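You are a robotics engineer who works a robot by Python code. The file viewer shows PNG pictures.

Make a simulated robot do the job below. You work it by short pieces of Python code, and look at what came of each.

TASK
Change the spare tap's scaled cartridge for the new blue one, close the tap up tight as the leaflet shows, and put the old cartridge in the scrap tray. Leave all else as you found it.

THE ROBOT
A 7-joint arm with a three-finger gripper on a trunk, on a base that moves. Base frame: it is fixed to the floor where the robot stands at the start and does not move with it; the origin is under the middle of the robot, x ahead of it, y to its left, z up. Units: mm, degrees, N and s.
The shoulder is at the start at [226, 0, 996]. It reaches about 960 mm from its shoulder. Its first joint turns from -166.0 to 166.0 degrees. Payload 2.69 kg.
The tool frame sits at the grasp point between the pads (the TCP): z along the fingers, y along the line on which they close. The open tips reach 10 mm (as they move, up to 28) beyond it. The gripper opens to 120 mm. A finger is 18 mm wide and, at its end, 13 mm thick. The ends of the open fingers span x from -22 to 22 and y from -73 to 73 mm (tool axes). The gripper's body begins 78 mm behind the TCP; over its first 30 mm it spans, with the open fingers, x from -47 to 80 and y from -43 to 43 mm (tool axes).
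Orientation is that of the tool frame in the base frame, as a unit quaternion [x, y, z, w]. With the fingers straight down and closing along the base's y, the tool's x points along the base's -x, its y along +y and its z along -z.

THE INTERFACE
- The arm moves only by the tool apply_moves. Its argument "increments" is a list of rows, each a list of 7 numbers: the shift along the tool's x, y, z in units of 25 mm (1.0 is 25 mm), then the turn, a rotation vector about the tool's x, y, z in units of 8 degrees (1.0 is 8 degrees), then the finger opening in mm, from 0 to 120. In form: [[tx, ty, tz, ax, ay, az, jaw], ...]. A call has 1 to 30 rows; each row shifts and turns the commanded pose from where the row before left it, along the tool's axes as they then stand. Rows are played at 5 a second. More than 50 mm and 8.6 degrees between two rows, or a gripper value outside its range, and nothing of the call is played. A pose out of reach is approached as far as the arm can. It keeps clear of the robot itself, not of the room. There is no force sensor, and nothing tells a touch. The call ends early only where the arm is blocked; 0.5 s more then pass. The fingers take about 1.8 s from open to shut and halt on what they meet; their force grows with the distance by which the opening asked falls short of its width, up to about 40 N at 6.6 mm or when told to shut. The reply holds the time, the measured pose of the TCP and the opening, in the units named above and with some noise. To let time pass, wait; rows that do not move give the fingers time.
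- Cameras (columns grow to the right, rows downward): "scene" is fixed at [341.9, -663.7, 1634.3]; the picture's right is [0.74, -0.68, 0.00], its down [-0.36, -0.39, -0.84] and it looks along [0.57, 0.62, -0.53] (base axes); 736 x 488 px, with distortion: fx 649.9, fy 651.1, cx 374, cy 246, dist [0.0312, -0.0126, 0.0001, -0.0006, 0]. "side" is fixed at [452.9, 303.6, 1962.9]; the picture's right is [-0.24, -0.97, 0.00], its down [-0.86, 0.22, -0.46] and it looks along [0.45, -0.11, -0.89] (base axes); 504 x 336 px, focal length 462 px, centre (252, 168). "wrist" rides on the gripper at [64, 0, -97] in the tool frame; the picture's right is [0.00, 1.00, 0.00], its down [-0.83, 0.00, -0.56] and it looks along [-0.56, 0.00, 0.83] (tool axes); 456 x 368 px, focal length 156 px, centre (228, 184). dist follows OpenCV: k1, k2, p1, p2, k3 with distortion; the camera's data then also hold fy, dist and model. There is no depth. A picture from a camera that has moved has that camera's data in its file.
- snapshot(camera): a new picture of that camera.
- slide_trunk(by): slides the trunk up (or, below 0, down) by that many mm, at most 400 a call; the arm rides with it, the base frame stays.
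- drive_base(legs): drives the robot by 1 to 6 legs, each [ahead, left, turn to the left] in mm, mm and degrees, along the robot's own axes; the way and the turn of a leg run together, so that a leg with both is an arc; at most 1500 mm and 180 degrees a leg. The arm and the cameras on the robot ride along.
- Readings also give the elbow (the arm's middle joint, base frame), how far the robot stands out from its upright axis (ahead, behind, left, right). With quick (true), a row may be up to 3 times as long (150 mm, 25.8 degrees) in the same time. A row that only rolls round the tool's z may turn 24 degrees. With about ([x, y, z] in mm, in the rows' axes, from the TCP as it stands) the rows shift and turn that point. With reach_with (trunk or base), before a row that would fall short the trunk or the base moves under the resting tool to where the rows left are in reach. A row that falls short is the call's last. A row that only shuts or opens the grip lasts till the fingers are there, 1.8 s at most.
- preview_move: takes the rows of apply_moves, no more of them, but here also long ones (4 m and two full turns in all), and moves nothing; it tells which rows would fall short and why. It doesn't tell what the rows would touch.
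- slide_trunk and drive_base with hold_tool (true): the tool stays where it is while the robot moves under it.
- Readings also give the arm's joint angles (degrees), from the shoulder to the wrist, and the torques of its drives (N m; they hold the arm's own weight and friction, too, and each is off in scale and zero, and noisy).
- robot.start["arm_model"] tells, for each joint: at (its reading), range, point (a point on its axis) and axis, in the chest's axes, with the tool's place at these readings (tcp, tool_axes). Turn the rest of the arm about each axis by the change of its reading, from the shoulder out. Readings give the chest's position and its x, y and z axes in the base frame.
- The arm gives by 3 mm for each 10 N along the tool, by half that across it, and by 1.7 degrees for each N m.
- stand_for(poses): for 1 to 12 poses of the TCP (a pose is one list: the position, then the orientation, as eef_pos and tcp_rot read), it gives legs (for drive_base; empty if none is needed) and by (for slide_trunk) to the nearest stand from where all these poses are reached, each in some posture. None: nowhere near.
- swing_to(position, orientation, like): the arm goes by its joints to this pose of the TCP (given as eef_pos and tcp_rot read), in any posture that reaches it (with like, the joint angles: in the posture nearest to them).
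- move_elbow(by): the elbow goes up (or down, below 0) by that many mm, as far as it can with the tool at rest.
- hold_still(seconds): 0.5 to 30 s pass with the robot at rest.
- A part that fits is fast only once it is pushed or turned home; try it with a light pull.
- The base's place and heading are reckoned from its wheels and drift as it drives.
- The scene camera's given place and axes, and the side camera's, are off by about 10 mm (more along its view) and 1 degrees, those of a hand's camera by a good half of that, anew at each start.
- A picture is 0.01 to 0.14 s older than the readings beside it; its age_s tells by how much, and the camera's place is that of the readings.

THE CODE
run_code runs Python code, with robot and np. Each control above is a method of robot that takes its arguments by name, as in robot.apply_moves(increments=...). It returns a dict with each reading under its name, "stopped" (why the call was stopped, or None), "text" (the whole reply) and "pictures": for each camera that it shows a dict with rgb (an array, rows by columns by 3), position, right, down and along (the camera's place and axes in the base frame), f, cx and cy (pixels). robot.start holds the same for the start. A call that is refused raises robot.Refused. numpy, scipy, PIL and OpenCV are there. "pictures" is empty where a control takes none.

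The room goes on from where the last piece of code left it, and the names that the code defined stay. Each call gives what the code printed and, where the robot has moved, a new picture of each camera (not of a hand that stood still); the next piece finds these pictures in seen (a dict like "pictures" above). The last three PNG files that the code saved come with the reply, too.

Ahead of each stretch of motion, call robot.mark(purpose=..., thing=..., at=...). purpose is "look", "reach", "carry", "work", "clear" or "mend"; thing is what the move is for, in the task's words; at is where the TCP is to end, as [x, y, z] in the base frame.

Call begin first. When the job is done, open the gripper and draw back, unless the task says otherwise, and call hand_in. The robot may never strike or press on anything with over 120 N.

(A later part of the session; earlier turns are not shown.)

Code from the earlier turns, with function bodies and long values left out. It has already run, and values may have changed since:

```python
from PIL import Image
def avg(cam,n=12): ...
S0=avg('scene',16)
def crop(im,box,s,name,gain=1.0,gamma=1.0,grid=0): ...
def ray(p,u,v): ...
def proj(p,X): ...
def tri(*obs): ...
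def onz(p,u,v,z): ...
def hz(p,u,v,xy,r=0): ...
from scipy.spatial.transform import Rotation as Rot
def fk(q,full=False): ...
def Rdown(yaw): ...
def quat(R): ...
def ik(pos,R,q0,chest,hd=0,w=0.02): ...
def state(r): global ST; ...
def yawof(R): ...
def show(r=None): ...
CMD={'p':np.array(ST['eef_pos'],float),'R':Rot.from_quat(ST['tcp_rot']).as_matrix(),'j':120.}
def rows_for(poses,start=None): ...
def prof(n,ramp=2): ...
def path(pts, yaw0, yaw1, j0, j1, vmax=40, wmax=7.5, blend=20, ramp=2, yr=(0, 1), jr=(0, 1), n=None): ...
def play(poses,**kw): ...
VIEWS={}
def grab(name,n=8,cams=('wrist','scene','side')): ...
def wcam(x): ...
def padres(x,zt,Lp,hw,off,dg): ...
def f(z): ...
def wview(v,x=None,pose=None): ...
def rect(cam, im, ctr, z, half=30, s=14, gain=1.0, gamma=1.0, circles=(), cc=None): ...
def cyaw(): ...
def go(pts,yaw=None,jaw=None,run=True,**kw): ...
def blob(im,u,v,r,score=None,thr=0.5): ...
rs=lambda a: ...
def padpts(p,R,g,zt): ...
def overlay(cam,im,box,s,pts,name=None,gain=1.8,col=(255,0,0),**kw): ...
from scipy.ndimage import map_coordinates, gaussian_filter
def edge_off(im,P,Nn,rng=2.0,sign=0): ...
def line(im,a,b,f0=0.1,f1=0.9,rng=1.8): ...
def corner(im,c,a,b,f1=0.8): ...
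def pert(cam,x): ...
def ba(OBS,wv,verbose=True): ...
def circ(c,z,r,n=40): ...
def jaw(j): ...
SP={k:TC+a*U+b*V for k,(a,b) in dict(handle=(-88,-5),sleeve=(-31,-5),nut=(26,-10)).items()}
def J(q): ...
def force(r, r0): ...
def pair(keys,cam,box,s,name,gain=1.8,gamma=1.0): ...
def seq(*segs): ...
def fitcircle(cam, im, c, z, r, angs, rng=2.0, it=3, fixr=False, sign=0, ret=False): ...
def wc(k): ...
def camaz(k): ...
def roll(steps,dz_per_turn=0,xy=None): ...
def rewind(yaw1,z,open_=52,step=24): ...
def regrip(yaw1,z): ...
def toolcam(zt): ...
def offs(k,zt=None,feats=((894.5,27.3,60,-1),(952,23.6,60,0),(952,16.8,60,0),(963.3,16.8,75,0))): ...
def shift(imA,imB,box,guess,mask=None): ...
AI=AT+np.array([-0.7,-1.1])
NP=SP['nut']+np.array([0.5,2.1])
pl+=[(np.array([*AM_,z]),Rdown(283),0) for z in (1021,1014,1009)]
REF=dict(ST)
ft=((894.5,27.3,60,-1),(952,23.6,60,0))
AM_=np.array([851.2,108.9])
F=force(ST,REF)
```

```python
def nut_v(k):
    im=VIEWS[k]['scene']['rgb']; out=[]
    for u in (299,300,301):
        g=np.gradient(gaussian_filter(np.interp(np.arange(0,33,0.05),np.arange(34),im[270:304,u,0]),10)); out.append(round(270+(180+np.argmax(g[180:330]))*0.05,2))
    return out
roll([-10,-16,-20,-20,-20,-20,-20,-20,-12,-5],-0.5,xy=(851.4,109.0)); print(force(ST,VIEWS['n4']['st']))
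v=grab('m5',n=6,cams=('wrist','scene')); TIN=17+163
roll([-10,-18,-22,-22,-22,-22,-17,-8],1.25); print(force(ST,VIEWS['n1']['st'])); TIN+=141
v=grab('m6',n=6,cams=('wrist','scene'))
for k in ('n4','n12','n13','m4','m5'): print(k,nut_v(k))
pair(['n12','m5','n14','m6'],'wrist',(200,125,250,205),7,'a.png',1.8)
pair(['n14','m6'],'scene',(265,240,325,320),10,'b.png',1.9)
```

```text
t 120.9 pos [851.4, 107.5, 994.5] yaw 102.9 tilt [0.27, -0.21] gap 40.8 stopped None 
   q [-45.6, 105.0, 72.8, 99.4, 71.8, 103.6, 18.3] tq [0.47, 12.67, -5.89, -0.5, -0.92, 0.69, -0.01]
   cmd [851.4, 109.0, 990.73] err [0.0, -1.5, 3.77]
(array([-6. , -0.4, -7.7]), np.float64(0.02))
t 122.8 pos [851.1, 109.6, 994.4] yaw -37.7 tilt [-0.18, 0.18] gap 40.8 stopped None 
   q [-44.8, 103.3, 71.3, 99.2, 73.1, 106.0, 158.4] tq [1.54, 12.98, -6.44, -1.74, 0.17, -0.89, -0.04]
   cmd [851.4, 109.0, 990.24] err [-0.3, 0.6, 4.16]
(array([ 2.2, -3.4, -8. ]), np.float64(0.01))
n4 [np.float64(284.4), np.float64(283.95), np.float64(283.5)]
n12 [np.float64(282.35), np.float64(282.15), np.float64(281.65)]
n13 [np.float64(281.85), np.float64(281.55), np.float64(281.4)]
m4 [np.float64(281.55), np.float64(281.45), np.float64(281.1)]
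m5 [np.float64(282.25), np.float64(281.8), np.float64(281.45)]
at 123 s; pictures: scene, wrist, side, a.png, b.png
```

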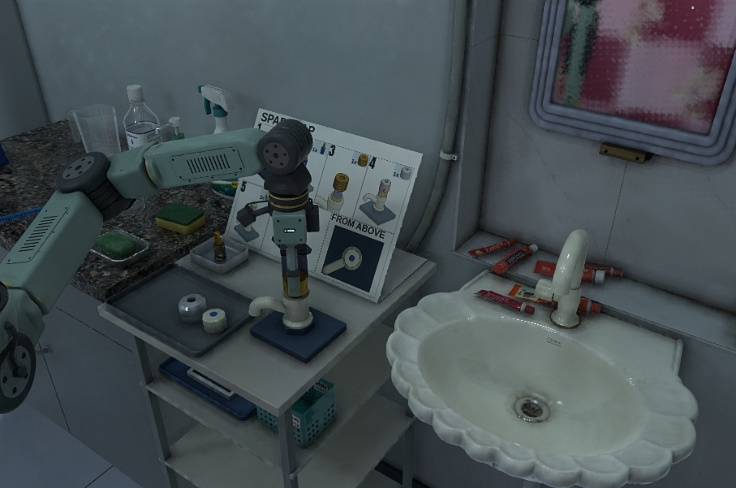

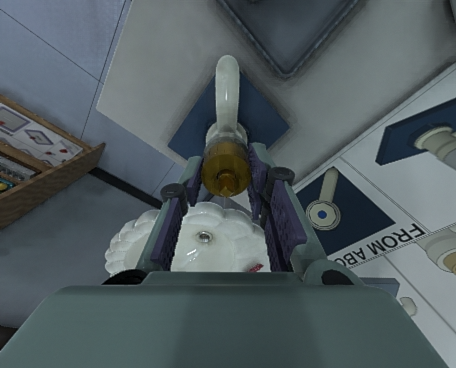

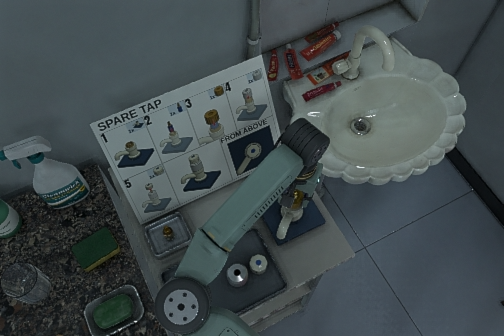

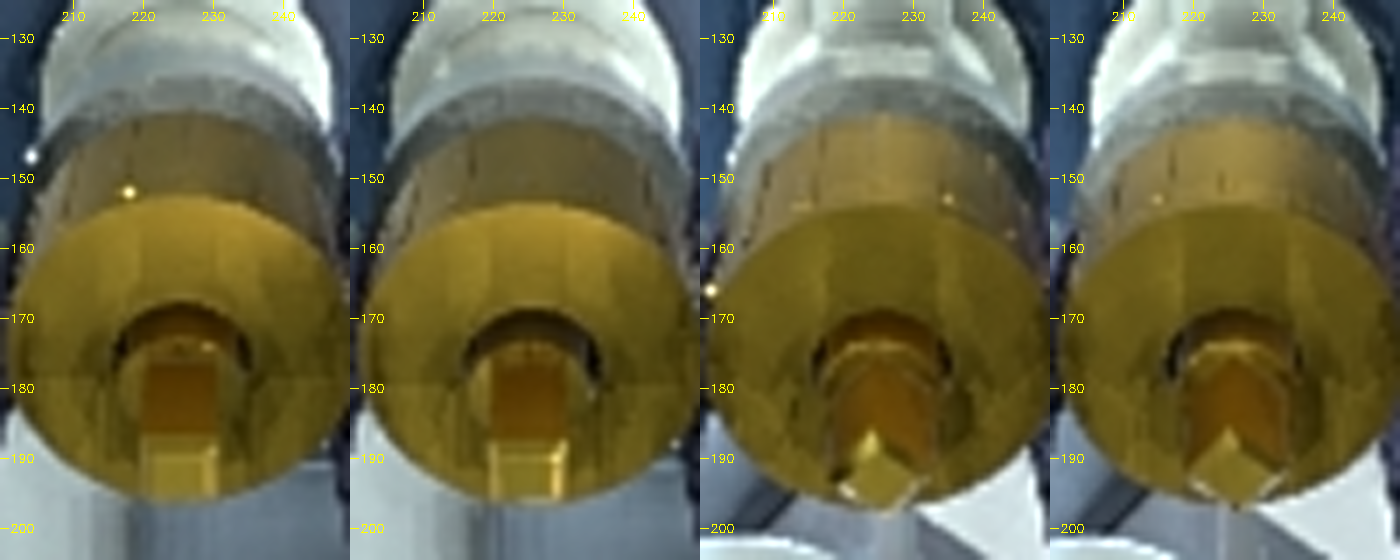

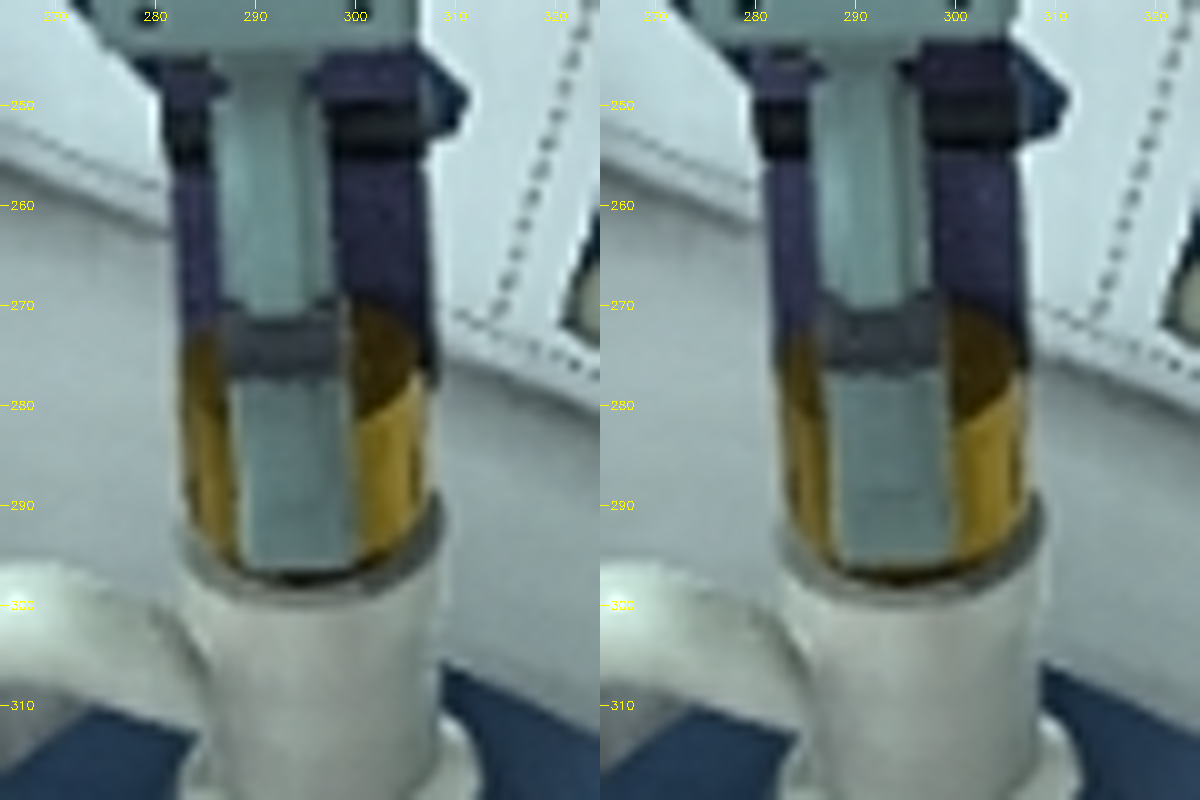

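```python
play([(np.array([851.3,108.8,z]),Rdown(-38),0) for z in (993.5,996)]); print(force(ST,VIEWS['n1']['st']))
v=grab('m7',n=6,cams=('wrist','scene'))
pair(['n14','m6','m7'],'wrist',(200,125,250,205),8,'a.png',1.8)
```

```text
t 123.3 pos [851.1, 109.6, 994.4] yaw -37.8 tilt [-0.33, 0.11] gap 40.8 stopped None 
   q [-44.8, 103.4, 71.2, 99.2, 73.0, 106.1, 158.5] tq [0.57, 17.62, -10.79, -3.4, 0.38, -0.95, -0.05]
   cmd [851.3, 108.8, 996.0] err [-0.2, 0.8, -1.6]
(array([ 3.4, -2.6,  5.2]), np.float64(0.0))
at 123 s; pictures: scene, wrist, side, a.png
```

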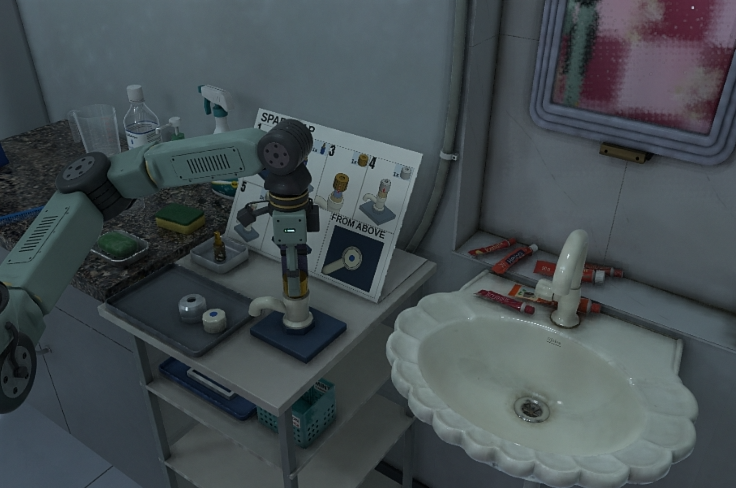

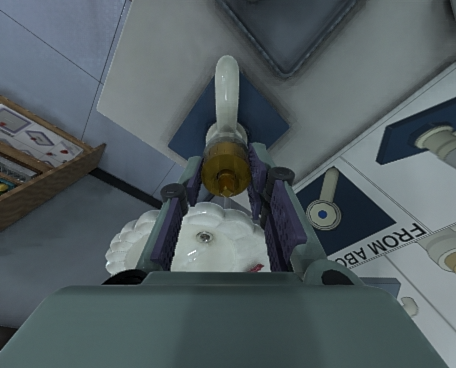

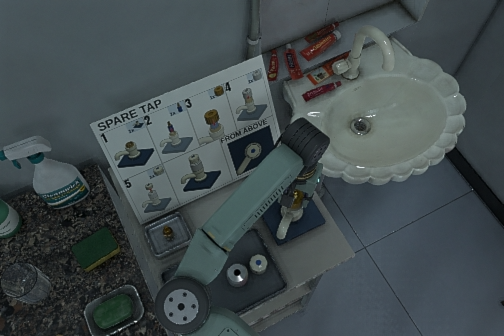

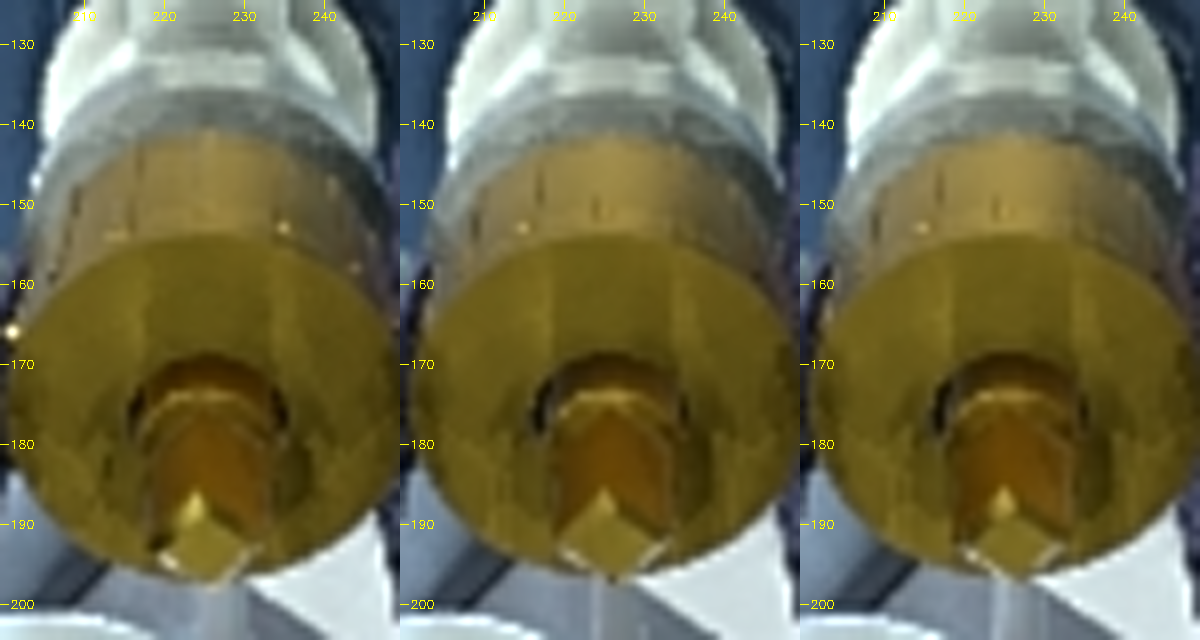

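```python
AN=np.array([851.2,108.8])
full=[-10,-18,-22,-23,-23,-23,-23,-23,-23,-23,-23,-23,-22,-20,-14,-8]; print(sum(full))
for i,z in enumerate((992.8,991.7)):
    regrip(283,z); v=grab('m8_%d'%i,n=4,cams=('wrist','scene'))
    roll(full,1.25+0.6); TIN+=321; print(TIN,force(ST,VIEWS['n1']['st']),nut_v('m8_%d'%i))
    v=grab('m9_%d'%i,n=4,cams=('wrist','scene'))
    if abs(ST['joint torques'][6]+0.06)>0.2: break
pair(['m6','m9_0','m9_1','n2'],'wrist',(200,125,250,205),7,'a.png',1.8)
pair(['m6','m9_0','m9_1','n2'],'scene',(275,255,315,310),8,'b.png',1.9)
```

```text
-321
t 123.9 pos [851.4, 107.0, 996.3] yaw -37.9 tilt [0.07, -0.15] gap 52.4 stopped None 
   q [-44.9, 103.4, 70.9, 99.2, 73.1, 105.8, 158.5] tq [-0.42, 15.93, -8.46, -2.49, 0.03, 0.06, -0.09]
   cmd [851.3, 108.8, 996.0] err [0.1, -1.8, 0.3]
t 127.3 pos [850.9, 108.4, 993.5] yaw -76.8 tilt [0.07, 0.09] gap 52.4 stopped None 
   q [-47.8, 113.6, 79.7, 99.7, 65.0, 95.4, -158.9] tq [-0.53, 14.91, -8.21, -3.95, 0.02, -0.03, 0.0]
   cmd [851.2, 108.8, 992.8] err [-0.3, -0.4, 0.7]
t 128.4 pos [851.4, 108.7, 993.2] yaw -77.1 tilt [0.16, 0.02] gap 40.5 stopped None 
   q [-47.8, 113.6, 79.7, 99.7, 65.1, 95.4, -158.5] tq [-0.3, 15.16, -8.25, -4.18, -0.08, -0.07, -0.15]
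   cmd [851.2, 108.8, 992.8] err [0.2, -0.1, 0.4]
grip force (array([-0.1, -0.3,  0.5]), np.float64(-0.15))
t 132.0 pos [852.1, 107.5, 992.5] yaw -38.1 tilt [0.18, 0.18] gap 40.5 stopped None 
   q [-45.3, 104.3, 72.5, 99.6, 72.6, 104.3, 158.9] tq [1.37, 14.27, -8.22, -1.39, -0.64, -0.1, 0.0]
   cmd [851.2, 108.8, 991.15] err [0.9, -1.3, 1.35]
642 (array([-2.4, -2.3, -2.8]), np.float64(0.05)) [np.float64(282.3), np.float64(282.25), np.float64(281.55)]
t 132.6 pos [851.9, 106.4, 991.5] yaw -38.2 tilt [0.04, 0.11] gap 51.7 stopped None 
   q [-45.3, 104.2, 72.5, 99.9, 72.7, 104.3, 158.9] tq [-0.69, 15.39, -8.79, -2.49, 0.09, 0.04, -0.11]
   cmd [851.2, 108.8, 991.15] err [0.7, -2.4, 0.35]
t 136.0 pos [852.0, 108.1, 993.0] yaw -76.8 tilt [0.07, 0.09] gap 51.7 stopped None 
   q [-48.2, 116.0, 81.5, 99.7, 63.0, 93.3, -157.9] tq [-0.86, 14.68, -8.12, -4.39, -0.01, -0.08, -0.05]
   cmd [851.2, 108.8, 991.7] err [0.8, -0.7, 1.3]
t 137.1 pos [852.1, 108.2, 993.1] yaw -77.1 tilt [0.16, 0.02] gap 40.5 stopped None 
   q [-48.2, 115.9, 81.4, 99.7, 63.1, 93.3, -157.5] tq [-0.35, 14.51, -8.32, -4.31, 0.03, 0.0, -0.08]
   cmd [851.2, 108.8, 991.7] err [0.9, -0.6, 1.4]
grip force (array([-0.1, -0. ,  0.1]), np.float64(-0.03))
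t 140.7 pos [851.3, 107.0, 990.7] yaw -38.3 tilt [0.29, -0.22] gap 40.5 stopped None 
   q [-45.8, 105.3, 73.2, 99.9, 71.8, 103.0, 159.5] tq [-0.07, 15.05, -8.56, -1.92, -0.59, 0.81, -0.06]
   cmd [851.2, 108.8, 990.05] err [0.1, -1.8, 0.65]
963 (array([-4.1,  1.1, -0.2]), np.float64(-0.01)) [np.float64(282.75), np.float64(282.55), np.float64(282.35)]
at 141 s; pictures: scene, wrist, side, a.png, b.png
```

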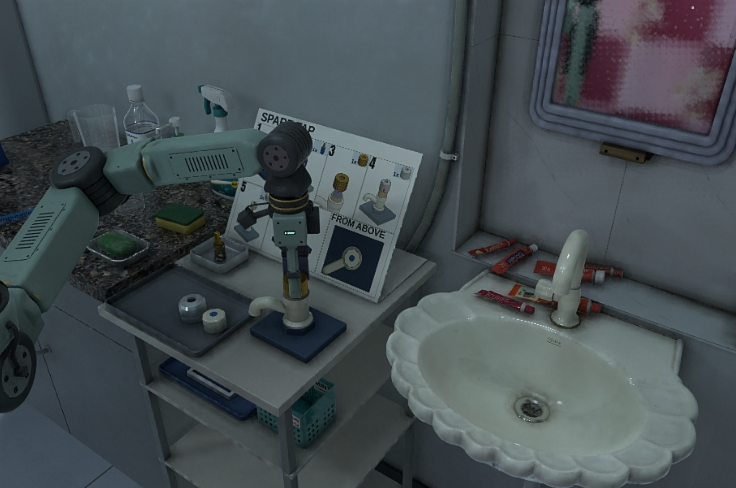

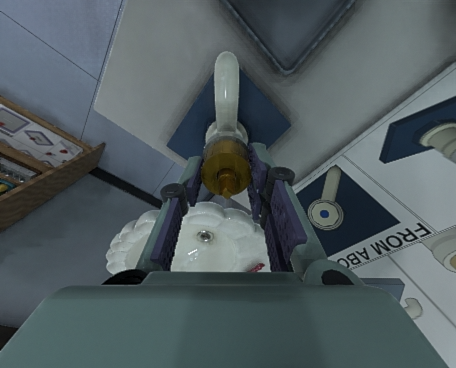

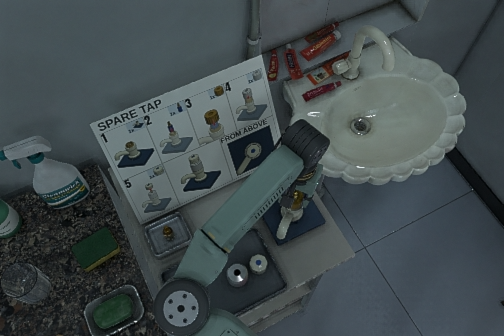

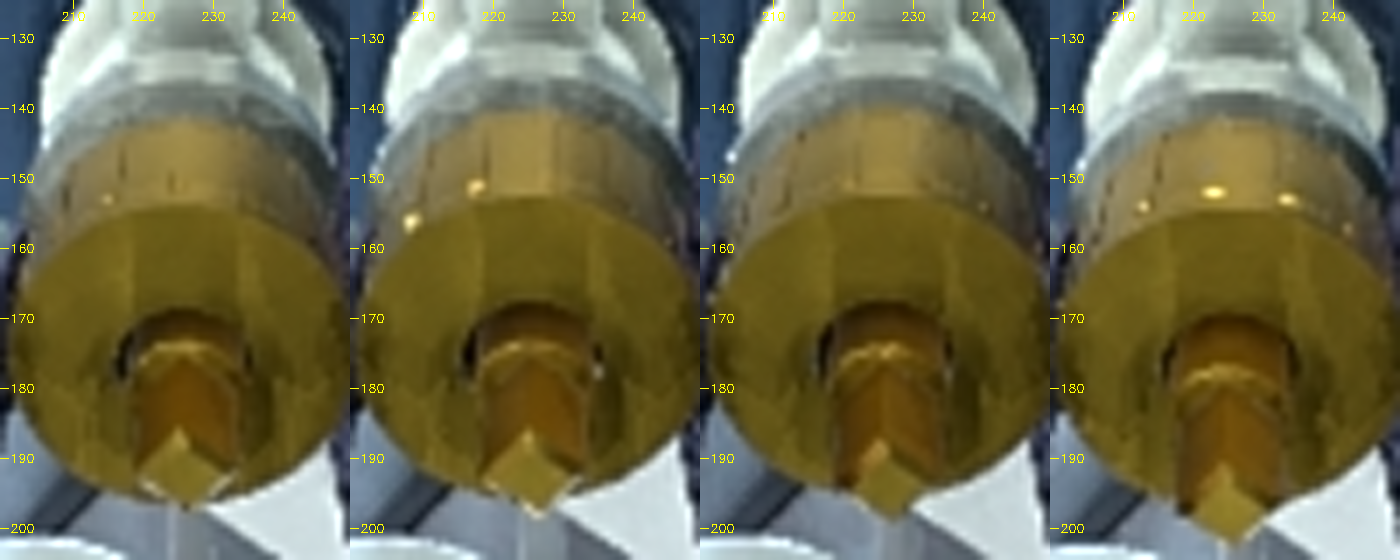

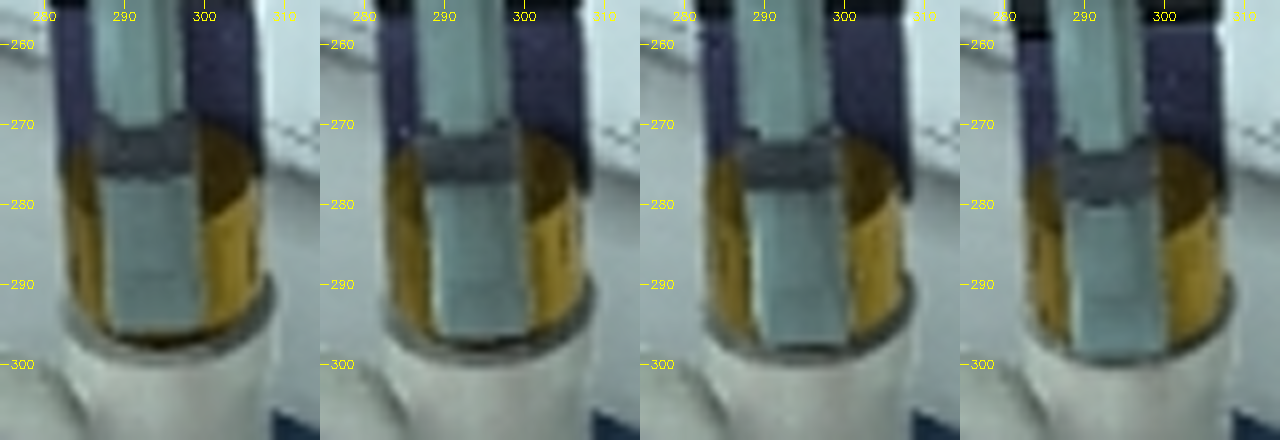

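```python
regrip(283,989.3); v=grab('m10',n=4,cams=('wrist','scene')); print(nut_v('m10'))
for steps in ([-10,-18,-22,-23,-23,-23,-23,-20,-12,-6],[-10,-18,-22,-22,-22,-22,-17,-8]):
    roll(steps,1.25); TIN-=sum(steps); print(TIN,force(ST,VIEWS['n1']['st']))
    if abs(ST['joint torques'][6]+0.06)>0.2: break
v=grab('m11',n=4,cams=('wrist','scene'))
pair(['m9_1','m11','n2'],'wrist',(200,125,250,205),8,'a.png',1.8)
pair(['m9_1','m11','n2'],'scene',(275,255,315,310),10,'b.png',1.9)
```

```text
t 141.3 pos [849.5, 107.6, 990.6] yaw -38.2 tilt [0.15, 0.07] gap 51.7 stopped None 
   q [-46.0, 105.8, 73.8, 100.0, 71.2, 102.5, 159.5] tq [-0.39, 15.21, -8.76, -3.02, 0.02, 0.03, -0.06]
   cmd [851.2, 108.8, 990.05] err [-1.7, -1.2, 0.55]
t 144.7 pos [850.9, 108.4, 988.9] yaw -77.1 tilt [0.0, 0.0] gap 51.7 stopped None 
   q [-47.9, 113.4, 79.9, 100.0, 65.2, 95.0, -158.7] tq [-0.82, 14.46, -8.37, -4.06, 0.04, -0.04, -0.02]
   cmd [851.2, 108.8, 989.3] err [-0.3, -0.4, -0.4]
t 145.7 pos [851.4, 108.7, 988.6] yaw -77.2 tilt [0.16, 0.02] gap 40.9 stopped None 
   q [-47.9, 113.4, 80.0, 100.0, 65.2, 95.0, -158.5] tq [-0.39, 14.59, -8.47, -3.98, 0.06, 0.03, -0.05]
   cmd [851.2, 108.8, 989.3] err [0.2, -0.1, -0.7]
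grip force (array([-0.2, -0. ,  0.3]), np.float64(-0.03))
[np.float64(283.45), np.float64(283.35), np.float64(282.75)]
t 148.1 pos [851.1, 109.1, 988.5] yaw 102.8 tilt [-0.09, 0.07] gap 40.9 stopped None 
   q [-46.1, 105.8, 74.4, 100.0, 71.3, 102.1, 18.8] tq [1.95, 15.04, -9.25, -2.66, -0.43, -0.78, -0.05]
   cmd [851.2, 108.8, 988.68] err [-0.1, 0.3, -0.17]
1143 (array([ 0.3, -4. , -0.2]), np.float64(0.0))
t 150.0 pos [852.0, 108.3, 989.0] yaw -38.1 tilt [0.33, -0.11] gap 40.9 stopped None 
   q [-45.8, 104.5, 72.9, 100.1, 72.4, 103.4, 159.0] tq [-1.52, 15.27, -8.37, -2.1, -0.2, 0.94, -0.02]
   cmd [851.2, 108.8, 988.19] err [0.8, -0.5, 0.81]
1284 (array([-3. ,  2.8, -0.2]), np.float64(0.03))
at 150 s; pictures: scene, wrist, side, a.png, b.png
```

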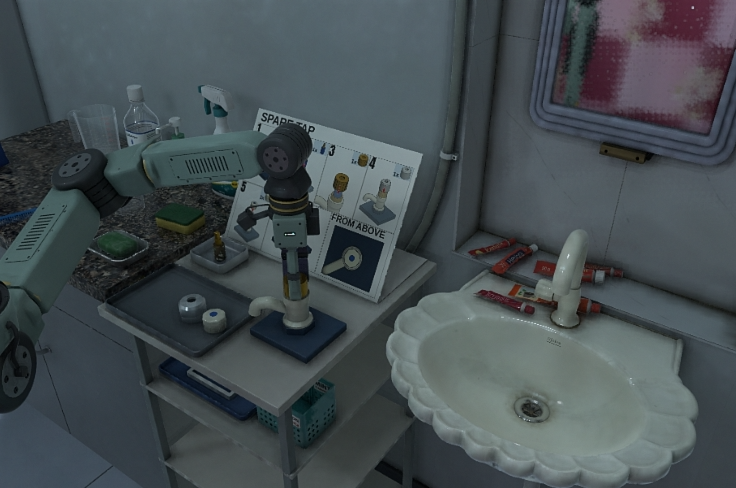

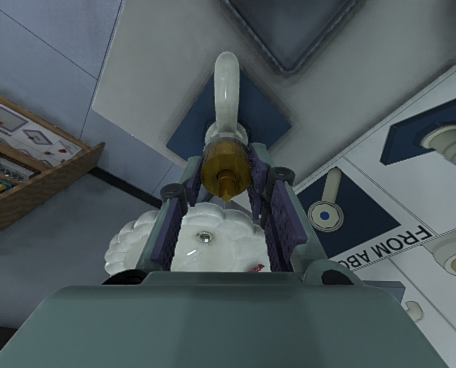

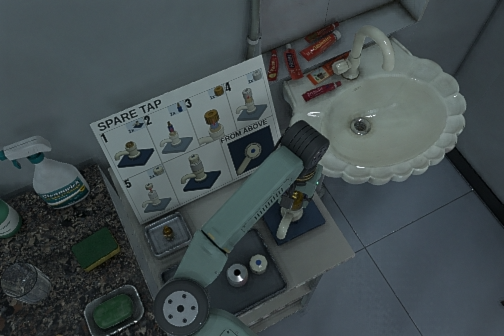

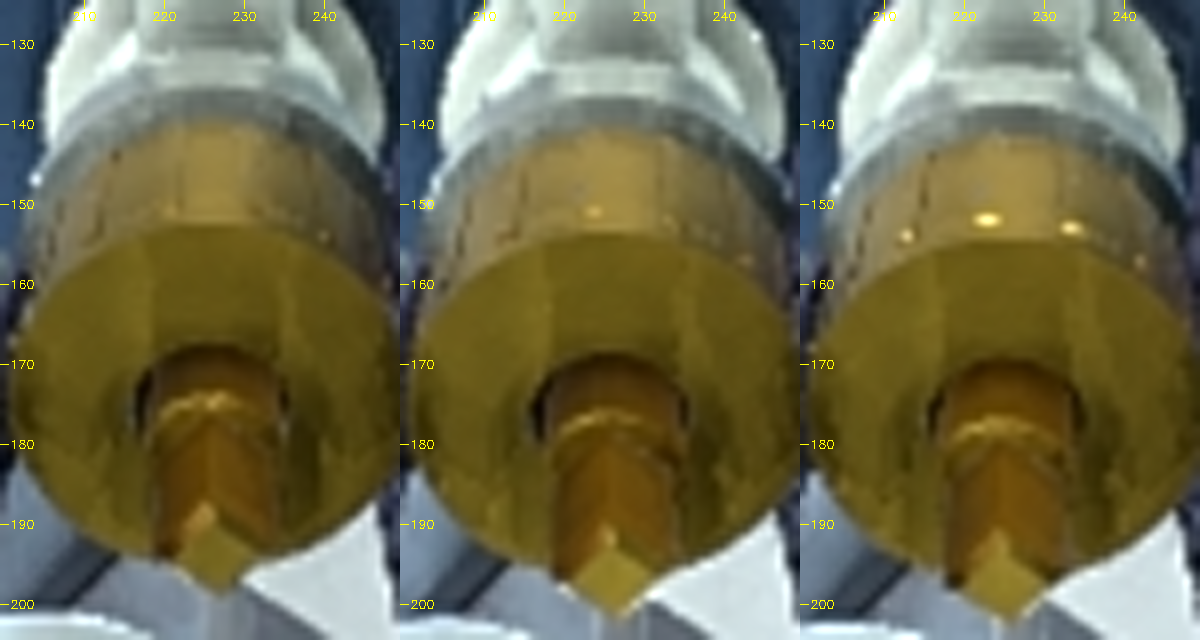

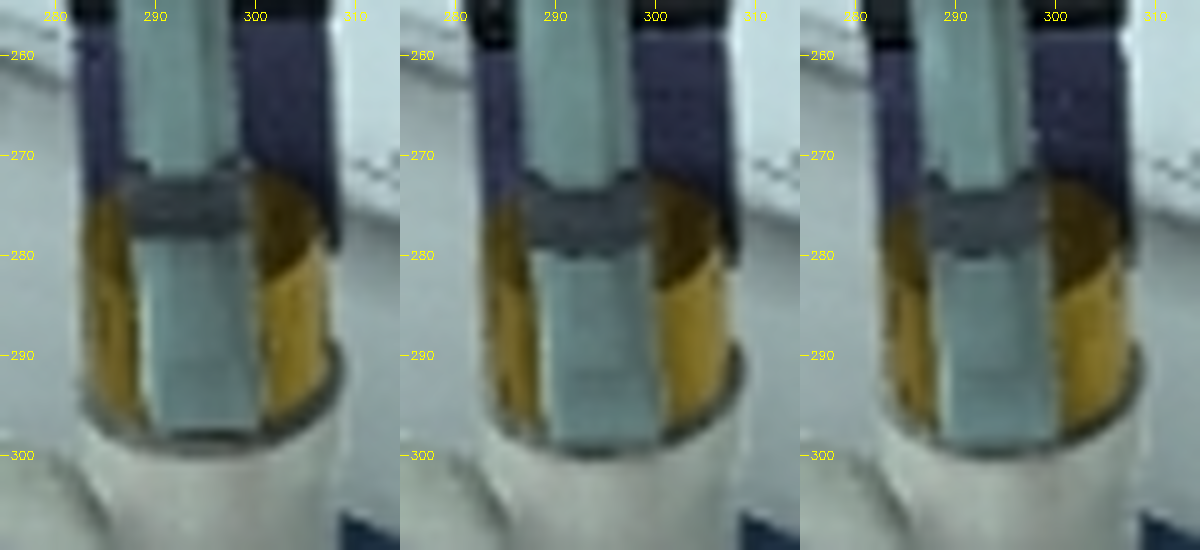

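```python
regrip(283,987.8); v=grab('m12',n=4,cams=('wrist','scene')); print(nut_v('m12'))
roll([-10,-18,-22,-22,-18,-10],1.25); TIN+=100
for i in range(10):
    tq=ST['joint torques'][6]+0.06; print(TIN,'torque %.2f'%tq)
    if abs(tq)>0.2: break
    roll([-8,-8],1.25); TIN+=16
v=grab('m13',n=4,cams=('wrist','scene')); print(cyaw(),nut_v('m13'))
pair(['m12','m13'],'wrist',(180,110,270,220),7,'a.png',1.8)
pair(['n2','m13'],'scene',(245,235,350,365),6,'b.png',1.9)
```

```text
t 150.5 pos [850.1, 107.3, 988.3] yaw -38.3 tilt [-0.14, 0.29] gap 51.9 stopped None 
   q [-45.6, 104.6, 73.0, 99.9, 72.3, 103.8, 159.2] tq [0.0, 15.61, -8.58, -2.99, 0.08, 0.11, -0.12]
   cmd [851.2, 108.8, 988.19] err [-1.1, -1.5, 0.11]
t 154.1 pos [851.0, 107.8, 989.4] yaw -77.2 tilt [-0.02, 0.16] gap 51.9 stopped None 
   q [-48.2, 115.5, 81.7, 100.0, 63.5, 93.2, -157.6] tq [-0.41, 14.45, -8.41, -4.4, 0.06, -0.02, -0.13]
   cmd [851.2, 108.8, 987.8] err [-0.2, -1.0, 1.6]
t 155.0 pos [851.3, 107.8, 989.4] yaw -77.1 tilt [0.05, 0.25] gap 40.1 stopped None 
   q [-48.2, 115.5, 81.7, 100.0, 63.5, 93.1, -157.8] tq [0.29, 14.25, -8.59, -3.28, -0.58, -0.01, -0.08]
   cmd [851.2, 108.8, 987.8] err [0.1, -1.0, 1.6]
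grip force (array([-2.3, -1.5, -0.6]), np.float64(0.05))
[np.float64(284.2), np.float64(283.75), np.float64(283.55)]
t 156.6 pos [851.0, 108.0, 989.0] yaw -177.0 tilt [0.23, -0.11] gap 40.1 stopped None 
   q [-46.4, 106.1, 74.6, 100.5, 71.1, 101.3, -61.5] tq [0.18, 14.89, -9.2, -1.79, -0.53, -0.33, -0.04]
   cmd [851.2, 108.8, 987.45] err [-0.2, -0.8, 1.55]
1384 torque 0.02
t 157.4 pos [851.0, 108.1, 988.9] yaw 166.8 tilt [0.21, -0.14] gap 40.1 stopped None 
   q [-46.0, 104.7, 73.5, 100.4, 72.2, 102.8, -45.7] tq [0.42, 14.65, -8.56, -1.58, -1.08, 0.71, 0.0]
   cmd [851.2, 108.8, 987.4] err [-0.2, -0.7, 1.5]
1400 torque 0.06
t 158.1 pos [851.0, 108.1, 988.9] yaw 151.1 tilt [0.08, -0.14] gap 40.1 stopped None 
   q [-46.3, 105.8, 74.5, 100.4, 71.3, 101.6, -29.7] tq [0.92, 14.77, -9.08, -2.09, -0.79, -0.01, 0.0]
   cmd [851.2, 108.8, 987.34] err [-0.2, -0.7, 1.56]
1416 torque 0.06
t 158.8 pos [850.3, 108.9, 987.3] yaw 135.1 tilt [0.17, -0.19] gap 40.1 stopped None 
   q [-45.9, 104.3, 73.3, 100.4, 72.5, 103.0, -13.9] tq [0.99, 15.01, -8.87, -1.74, -0.65, 0.14, 0.02]
   cmd [851.2, 108.8, 987.29] err [-0.9, 0.1, 0.01]
1432 torque 0.08
t 159.5 pos [850.3, 109.0, 987.3] yaw 119.1 tilt [0.24, -0.27] gap 40.1 stopped None 
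   q [-46.3, 105.9, 74.4, 100.2, 71.1, 101.7, 2.5] tq [1.28, 15.13, -9.06, -1.87, -0.69, 0.01, 0.09]
   cmd [851.2, 108.8, 987.23] err [-0.9, 0.2, 0.07]
1448 torque 0.15
t 160.2 pos [850.4, 109.0, 987.2] yaw 103.6 tilt [0.04, -0.32] gap 40.1 stopped None 
   q [-46.3, 105.9, 74.5, 100.2, 71.2, 101.7, 18.2] tq [0.73, 14.87, -9.18, -1.83, -0.97, 0.0, 0.17]
   cmd [851.2, 108.8, 987.18] err [-0.8, 0.2, 0.02]
1464 torque 0.23
103 [np.float64(284.55), np.float64(284.35), np.float64(283.75)]
at 160 s; pictures: scene, wrist, side, a.png, b.png
```

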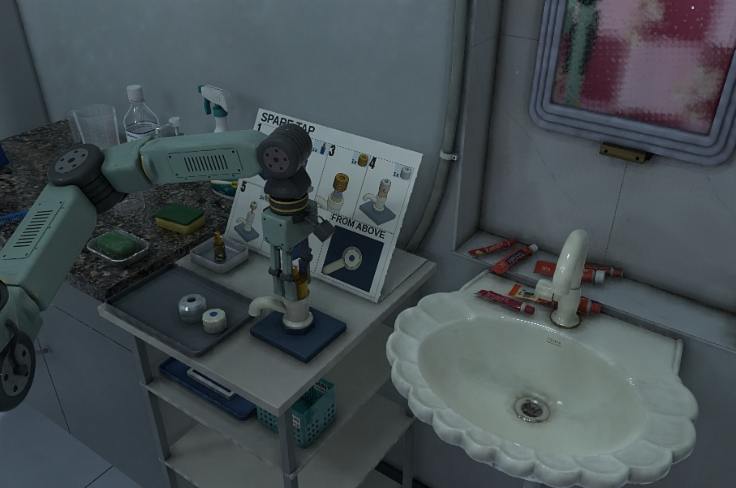

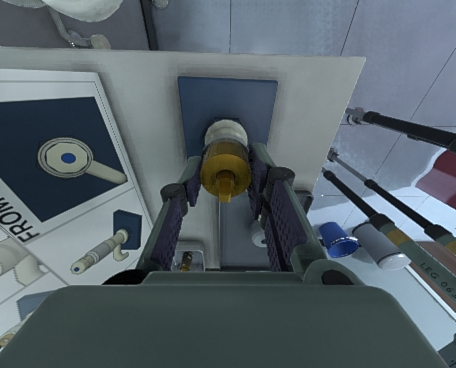

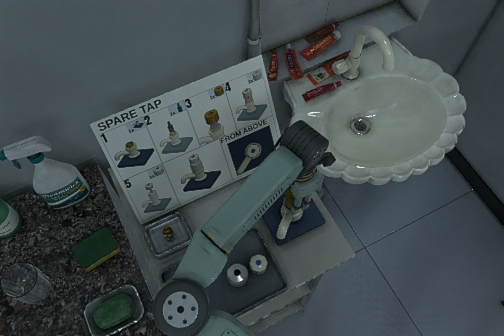

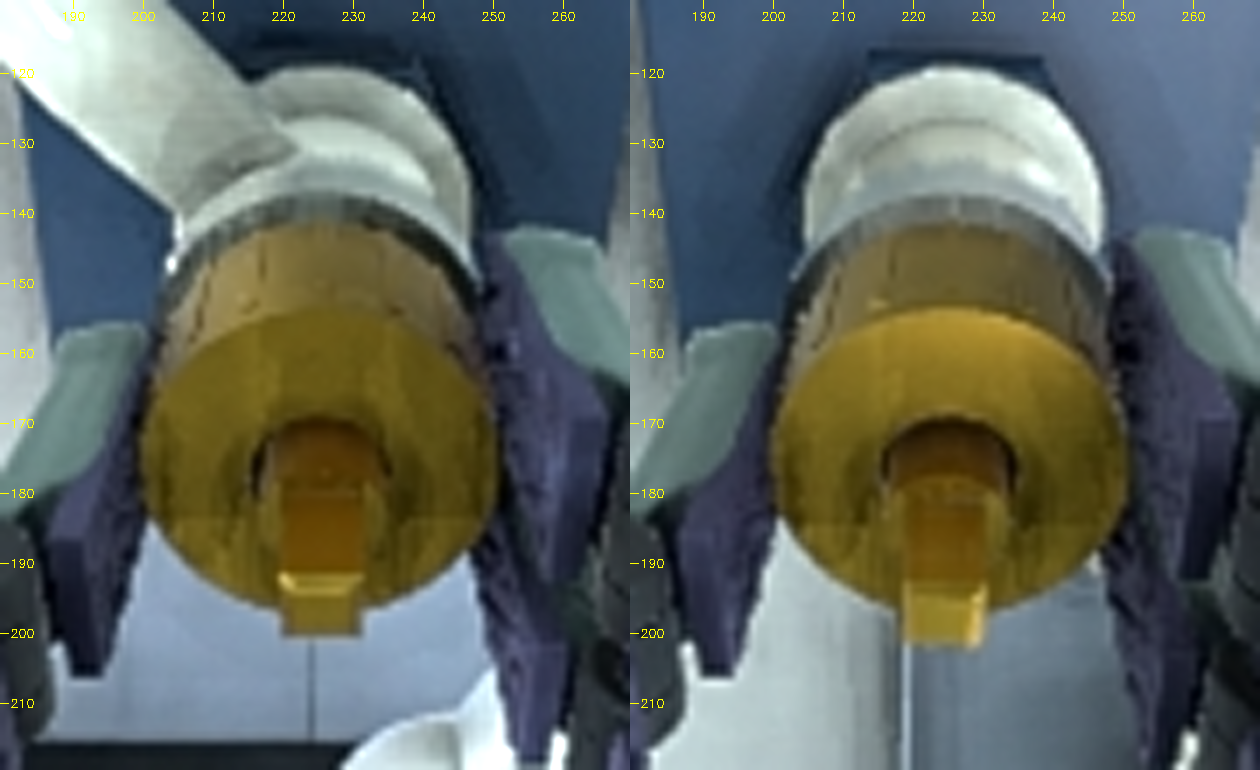

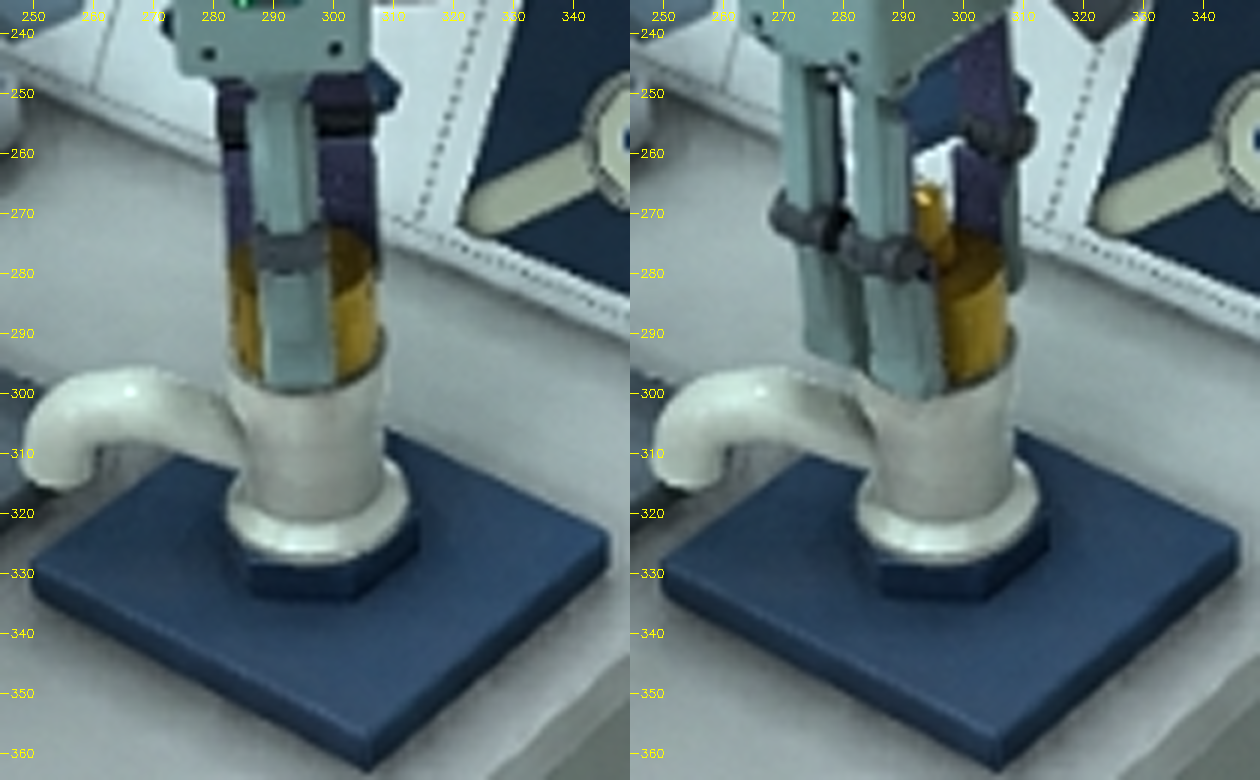

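```python
def plate_shift(im): return [shift(S0['rgb'],im,b,(0.01,0.01)).round(2).tolist() for b in ((300,352,314,366),(338,318,350,332),(246,324,258,336))]
for i in range(4):
    roll([-8],1.25); TIN+=8; tq=ST['joint torques'][6]+0.06
    sh=plate_shift(avg('scene',2)['rgb']); print(TIN,'torque %.2f'%tq,'lag %.1f'%(yawof(Rot.from_quat(ST['tcp_rot']).as_matrix())-cyaw()),sh)
    if tq>0.6 or np.abs(sh).max()>0.5: break
v=grab('m14',n=4,cams=('wrist','scene'))
pair(['m13','m14'],'wrist',(190,125,260,205),9,'a.png',2.0)
```

```text
t 160.7 pos [850.4, 109.0, 987.2] yaw 95.5 tilt [-0.08, -0.08] gap 40.1 stopped None 
   q [-46.1, 105.1, 73.9, 100.2, 71.8, 102.4, 25.9] tq [0.98, 14.74, -8.95, -1.41, -0.77, -0.08, 0.2]
   cmd [851.2, 108.8, 987.15] err [-0.8, 0.2, 0.05]
1472 torque 0.26 lag 0.5 [[-0.17, -0.03], [-0.04, -0.06], [-0.17, -0.73]]
at 161 s; pictures: scene, wrist, side, a.png
```

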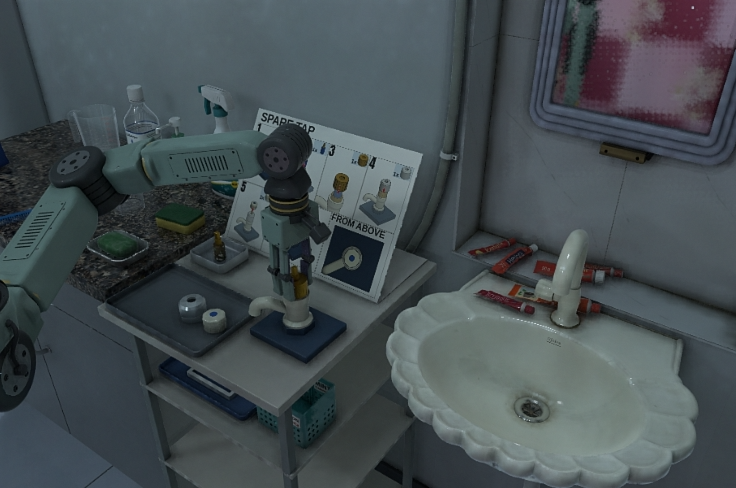

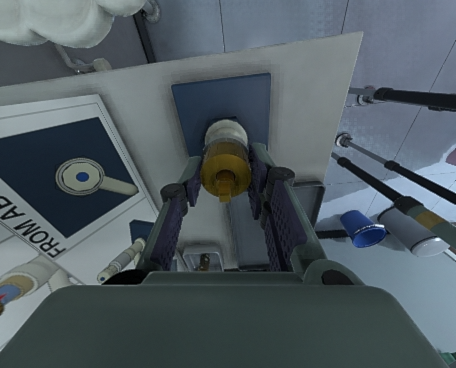

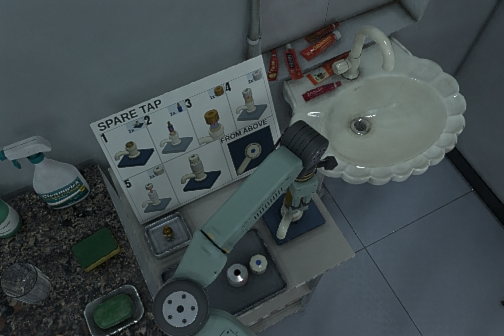

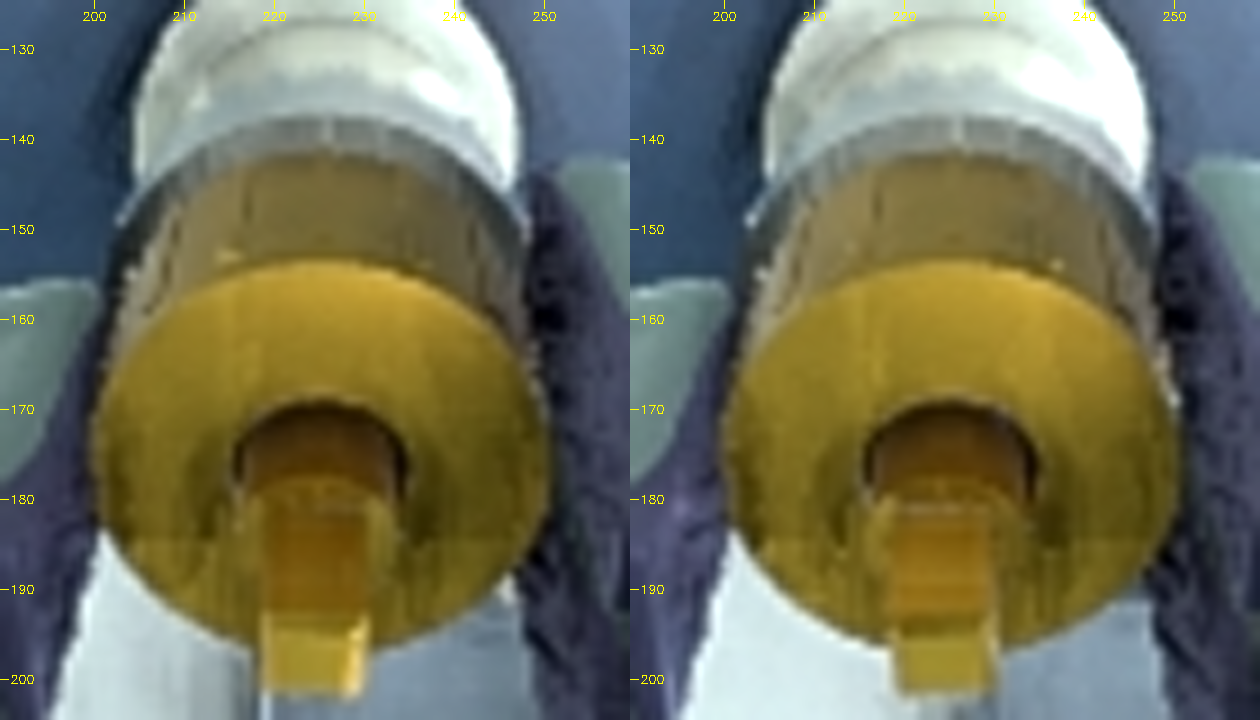

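```python
def plate_pose(im):
    out=[]
    for a,b in (((249.7,333.5),(306,363)),((306,363),(346.3,329.5)),((346,323.5),(309,306)),((249.7,329),(274.5,310))):
        L=line(im,a,b,0.08,0.92); L=L/np.hypot(L[0],L[1]); out.append((round(float(L@np.r_[a,1]),2),round(float(L@np.r_[b,1]),2)))
    return out
v=grab('m14',n=10,cams=('wrist','scene','side'))
print('S0',plate_pose(S0['rgb']))
for k in ('n2','n3','m11','m12','m13','m14'): print(k,plate_pose(VIEWS[k]['scene']['rgb']),plate_shift(VIEWS[k]['scene']['rgb']))
d=np.abs(VIEWS['m14']['scene']['rgb']-VIEWS['m12']['scene']['rgb'])
Image.fromarray(np.hstack([crop(d,(240,280,355,370),6,None,6),crop(np.abs(VIEWS['m13']['scene']['rgb']-VIEWS['m12']['scene']['rgb']),(240,280,355,370),6,None,6)])).save('a.png')
```

```text
S0 [(-0.58, -0.68), (-0.46, 0.27), (-0.41, -0.25), (1.02, 0.23)]
n2 [(-0.54, -0.68), (-0.46, 0.28), (-0.44, -0.22), (1.02, 0.25)] [[-0.18, 0.02], [-0.02, -0.06], [-0.14, -0.62]]
n3 [(-0.54, -0.69), (-0.47, 0.28), (-0.46, -0.2), (1.02, 0.23)] [[-0.19, 0.01], [-0.02, -0.06], [-0.16, -0.71]]
m11 [(-0.53, -0.69), (-0.47, 0.27), (-0.44, -0.22), (1.02, 0.26)] [[-0.18, 0.02], [-0.02, -0.06], [-0.15, -0.69]]
m12 [(-0.53, -0.69), (-0.46, 0.28), (-0.44, -0.23), (1.09, 0.2)] [[-0.19, -0.01], [-0.04, -0.06], [-0.08, -0.11]]
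m13 [(-0.57, -0.68), (-0.44, 0.25), (-0.44, -0.21), (1.03, 0.24)] [[-0.21, -0.01], [-0.03, -0.08], [-0.18, -0.71]]
m14 [(-0.55, -0.68), (-0.46, 0.27), (-0.42, -0.22), (1.06, 0.24)] [[-0.2, -0.02], [-0.04, -0.05], [-0.16, -0.7]]
at 161 s; pictures: a.png
```

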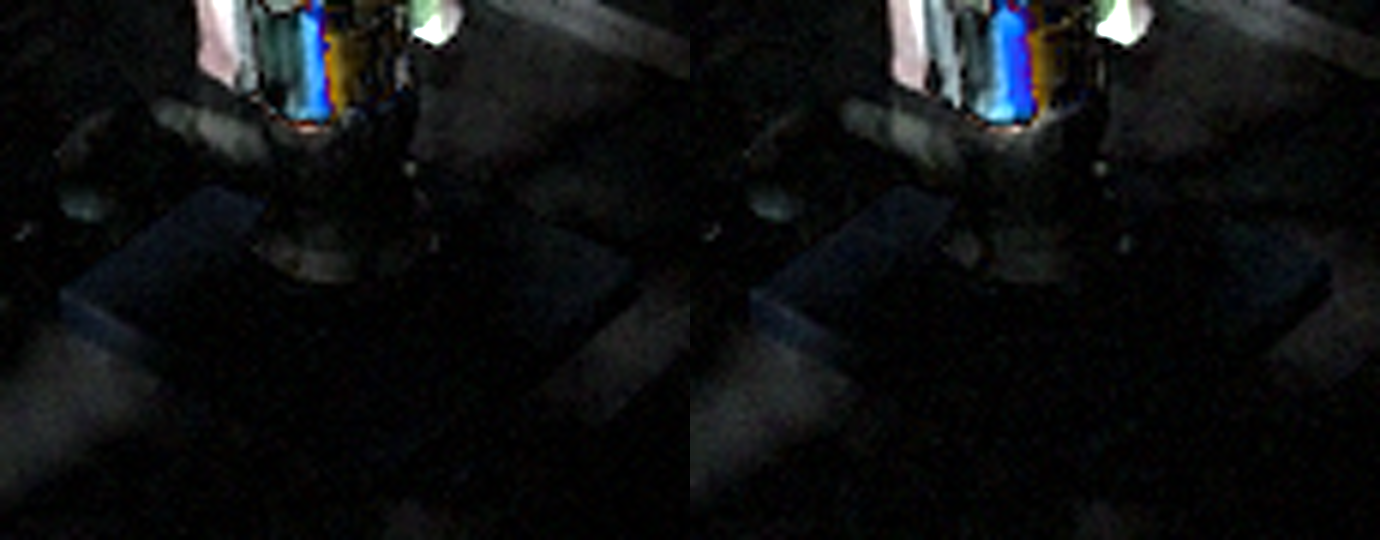

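```python
PP0=np.array(plate_pose(S0['rgb']))
for i in range(5):
    roll([-8],1.25); TIN+=8; tq=ST['joint torques'][6]+0.06
    sh=np.abs(np.array(plate_pose(avg('scene',3)['rgb']))-PP0).max(); print(TIN,'torque %.2f'%tq,'lag %.1f'%(yawof(Rot.from_quat(ST['tcp_rot']).as_matrix())-cyaw()),'plate',round(sh,2))
    if tq>0.6 or sh>0.4: break
v=grab('m15',n=6,cams=('wrist','scene'))
pair(['m14','m15'],'wrist',(190,125,260,205),9,'a.png',2.0)
```

```text
t 161.2 pos [850.5, 109.0, 987.2] yaw 87.5 tilt [0.16, -0.17] gap 40.1 stopped None 
   q [-46.2, 105.7, 74.4, 100.2, 71.3, 101.8, 34.1] tq [1.29, 14.77, -9.05, -1.91, -0.83, 0.02, 0.27]
   cmd [851.2, 108.8, 987.12] err [-0.7, 0.2, 0.08]
1480 torque 0.33 lag 0.5 plate 0.03
t 161.8 pos [850.5, 108.9, 987.2] yaw 79.4 tilt [0.07, -0.09] gap 40.1 stopped None 
   q [-46.0, 105.0, 73.8, 100.2, 72.0, 102.6, 41.9] tq [0.99, 14.81, -9.0, -1.28, -0.77, -0.05, 0.29]
   cmd [851.2, 108.8, 987.09] err [-0.7, 0.1, 0.11]
1488 torque 0.35 lag 0.4 plate 0.04
t 162.3 pos [850.5, 108.8, 987.2] yaw 71.6 tilt [-0.09, -0.07] gap 40.1 stopped None 
   q [-46.2, 105.6, 74.4, 100.3, 71.5, 101.9, 49.8] tq [0.95, 14.71, -9.1, -1.37, -0.83, -0.04, 0.33]
   cmd [851.2, 108.8, 987.06] err [-0.7, 0.0, 0.14]
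1496 torque 0.39 lag 0.6 plate 0.04
t 162.8 pos [850.5, 108.8, 987.1] yaw 63.8 tilt [-0.06, 0.1] gap 40.1 stopped None 
   q [-45.9, 104.8, 73.8, 100.3, 72.2, 102.7, 57.5] tq [0.53, 14.94, -8.97, -2.27, -0.22, 0.13, 0.38]
   cmd [851.2, 108.8, 987.04] err [-0.7, 0.0, 0.06]
1504 torque 0.44 lag 0.8 plate 0.05
t 163.3 pos [850.4, 108.7, 987.1] yaw 55.7 tilt [0.0, 0.0] gap 40.5 stopped None 
   q [-46.1, 105.9, 74.2, 100.1, 71.3, 102.1, 65.8] tq [0.83, 15.75, -10.09, -1.96, -0.52, -0.22, 0.42]
   cmd [851.2, 108.8, 987.01] err [-0.8, -0.1, 0.09]
1512 torque 0.48 lag 0.7 plate 0.05
at 163 s; pictures: scene, wrist, side, a.png
```

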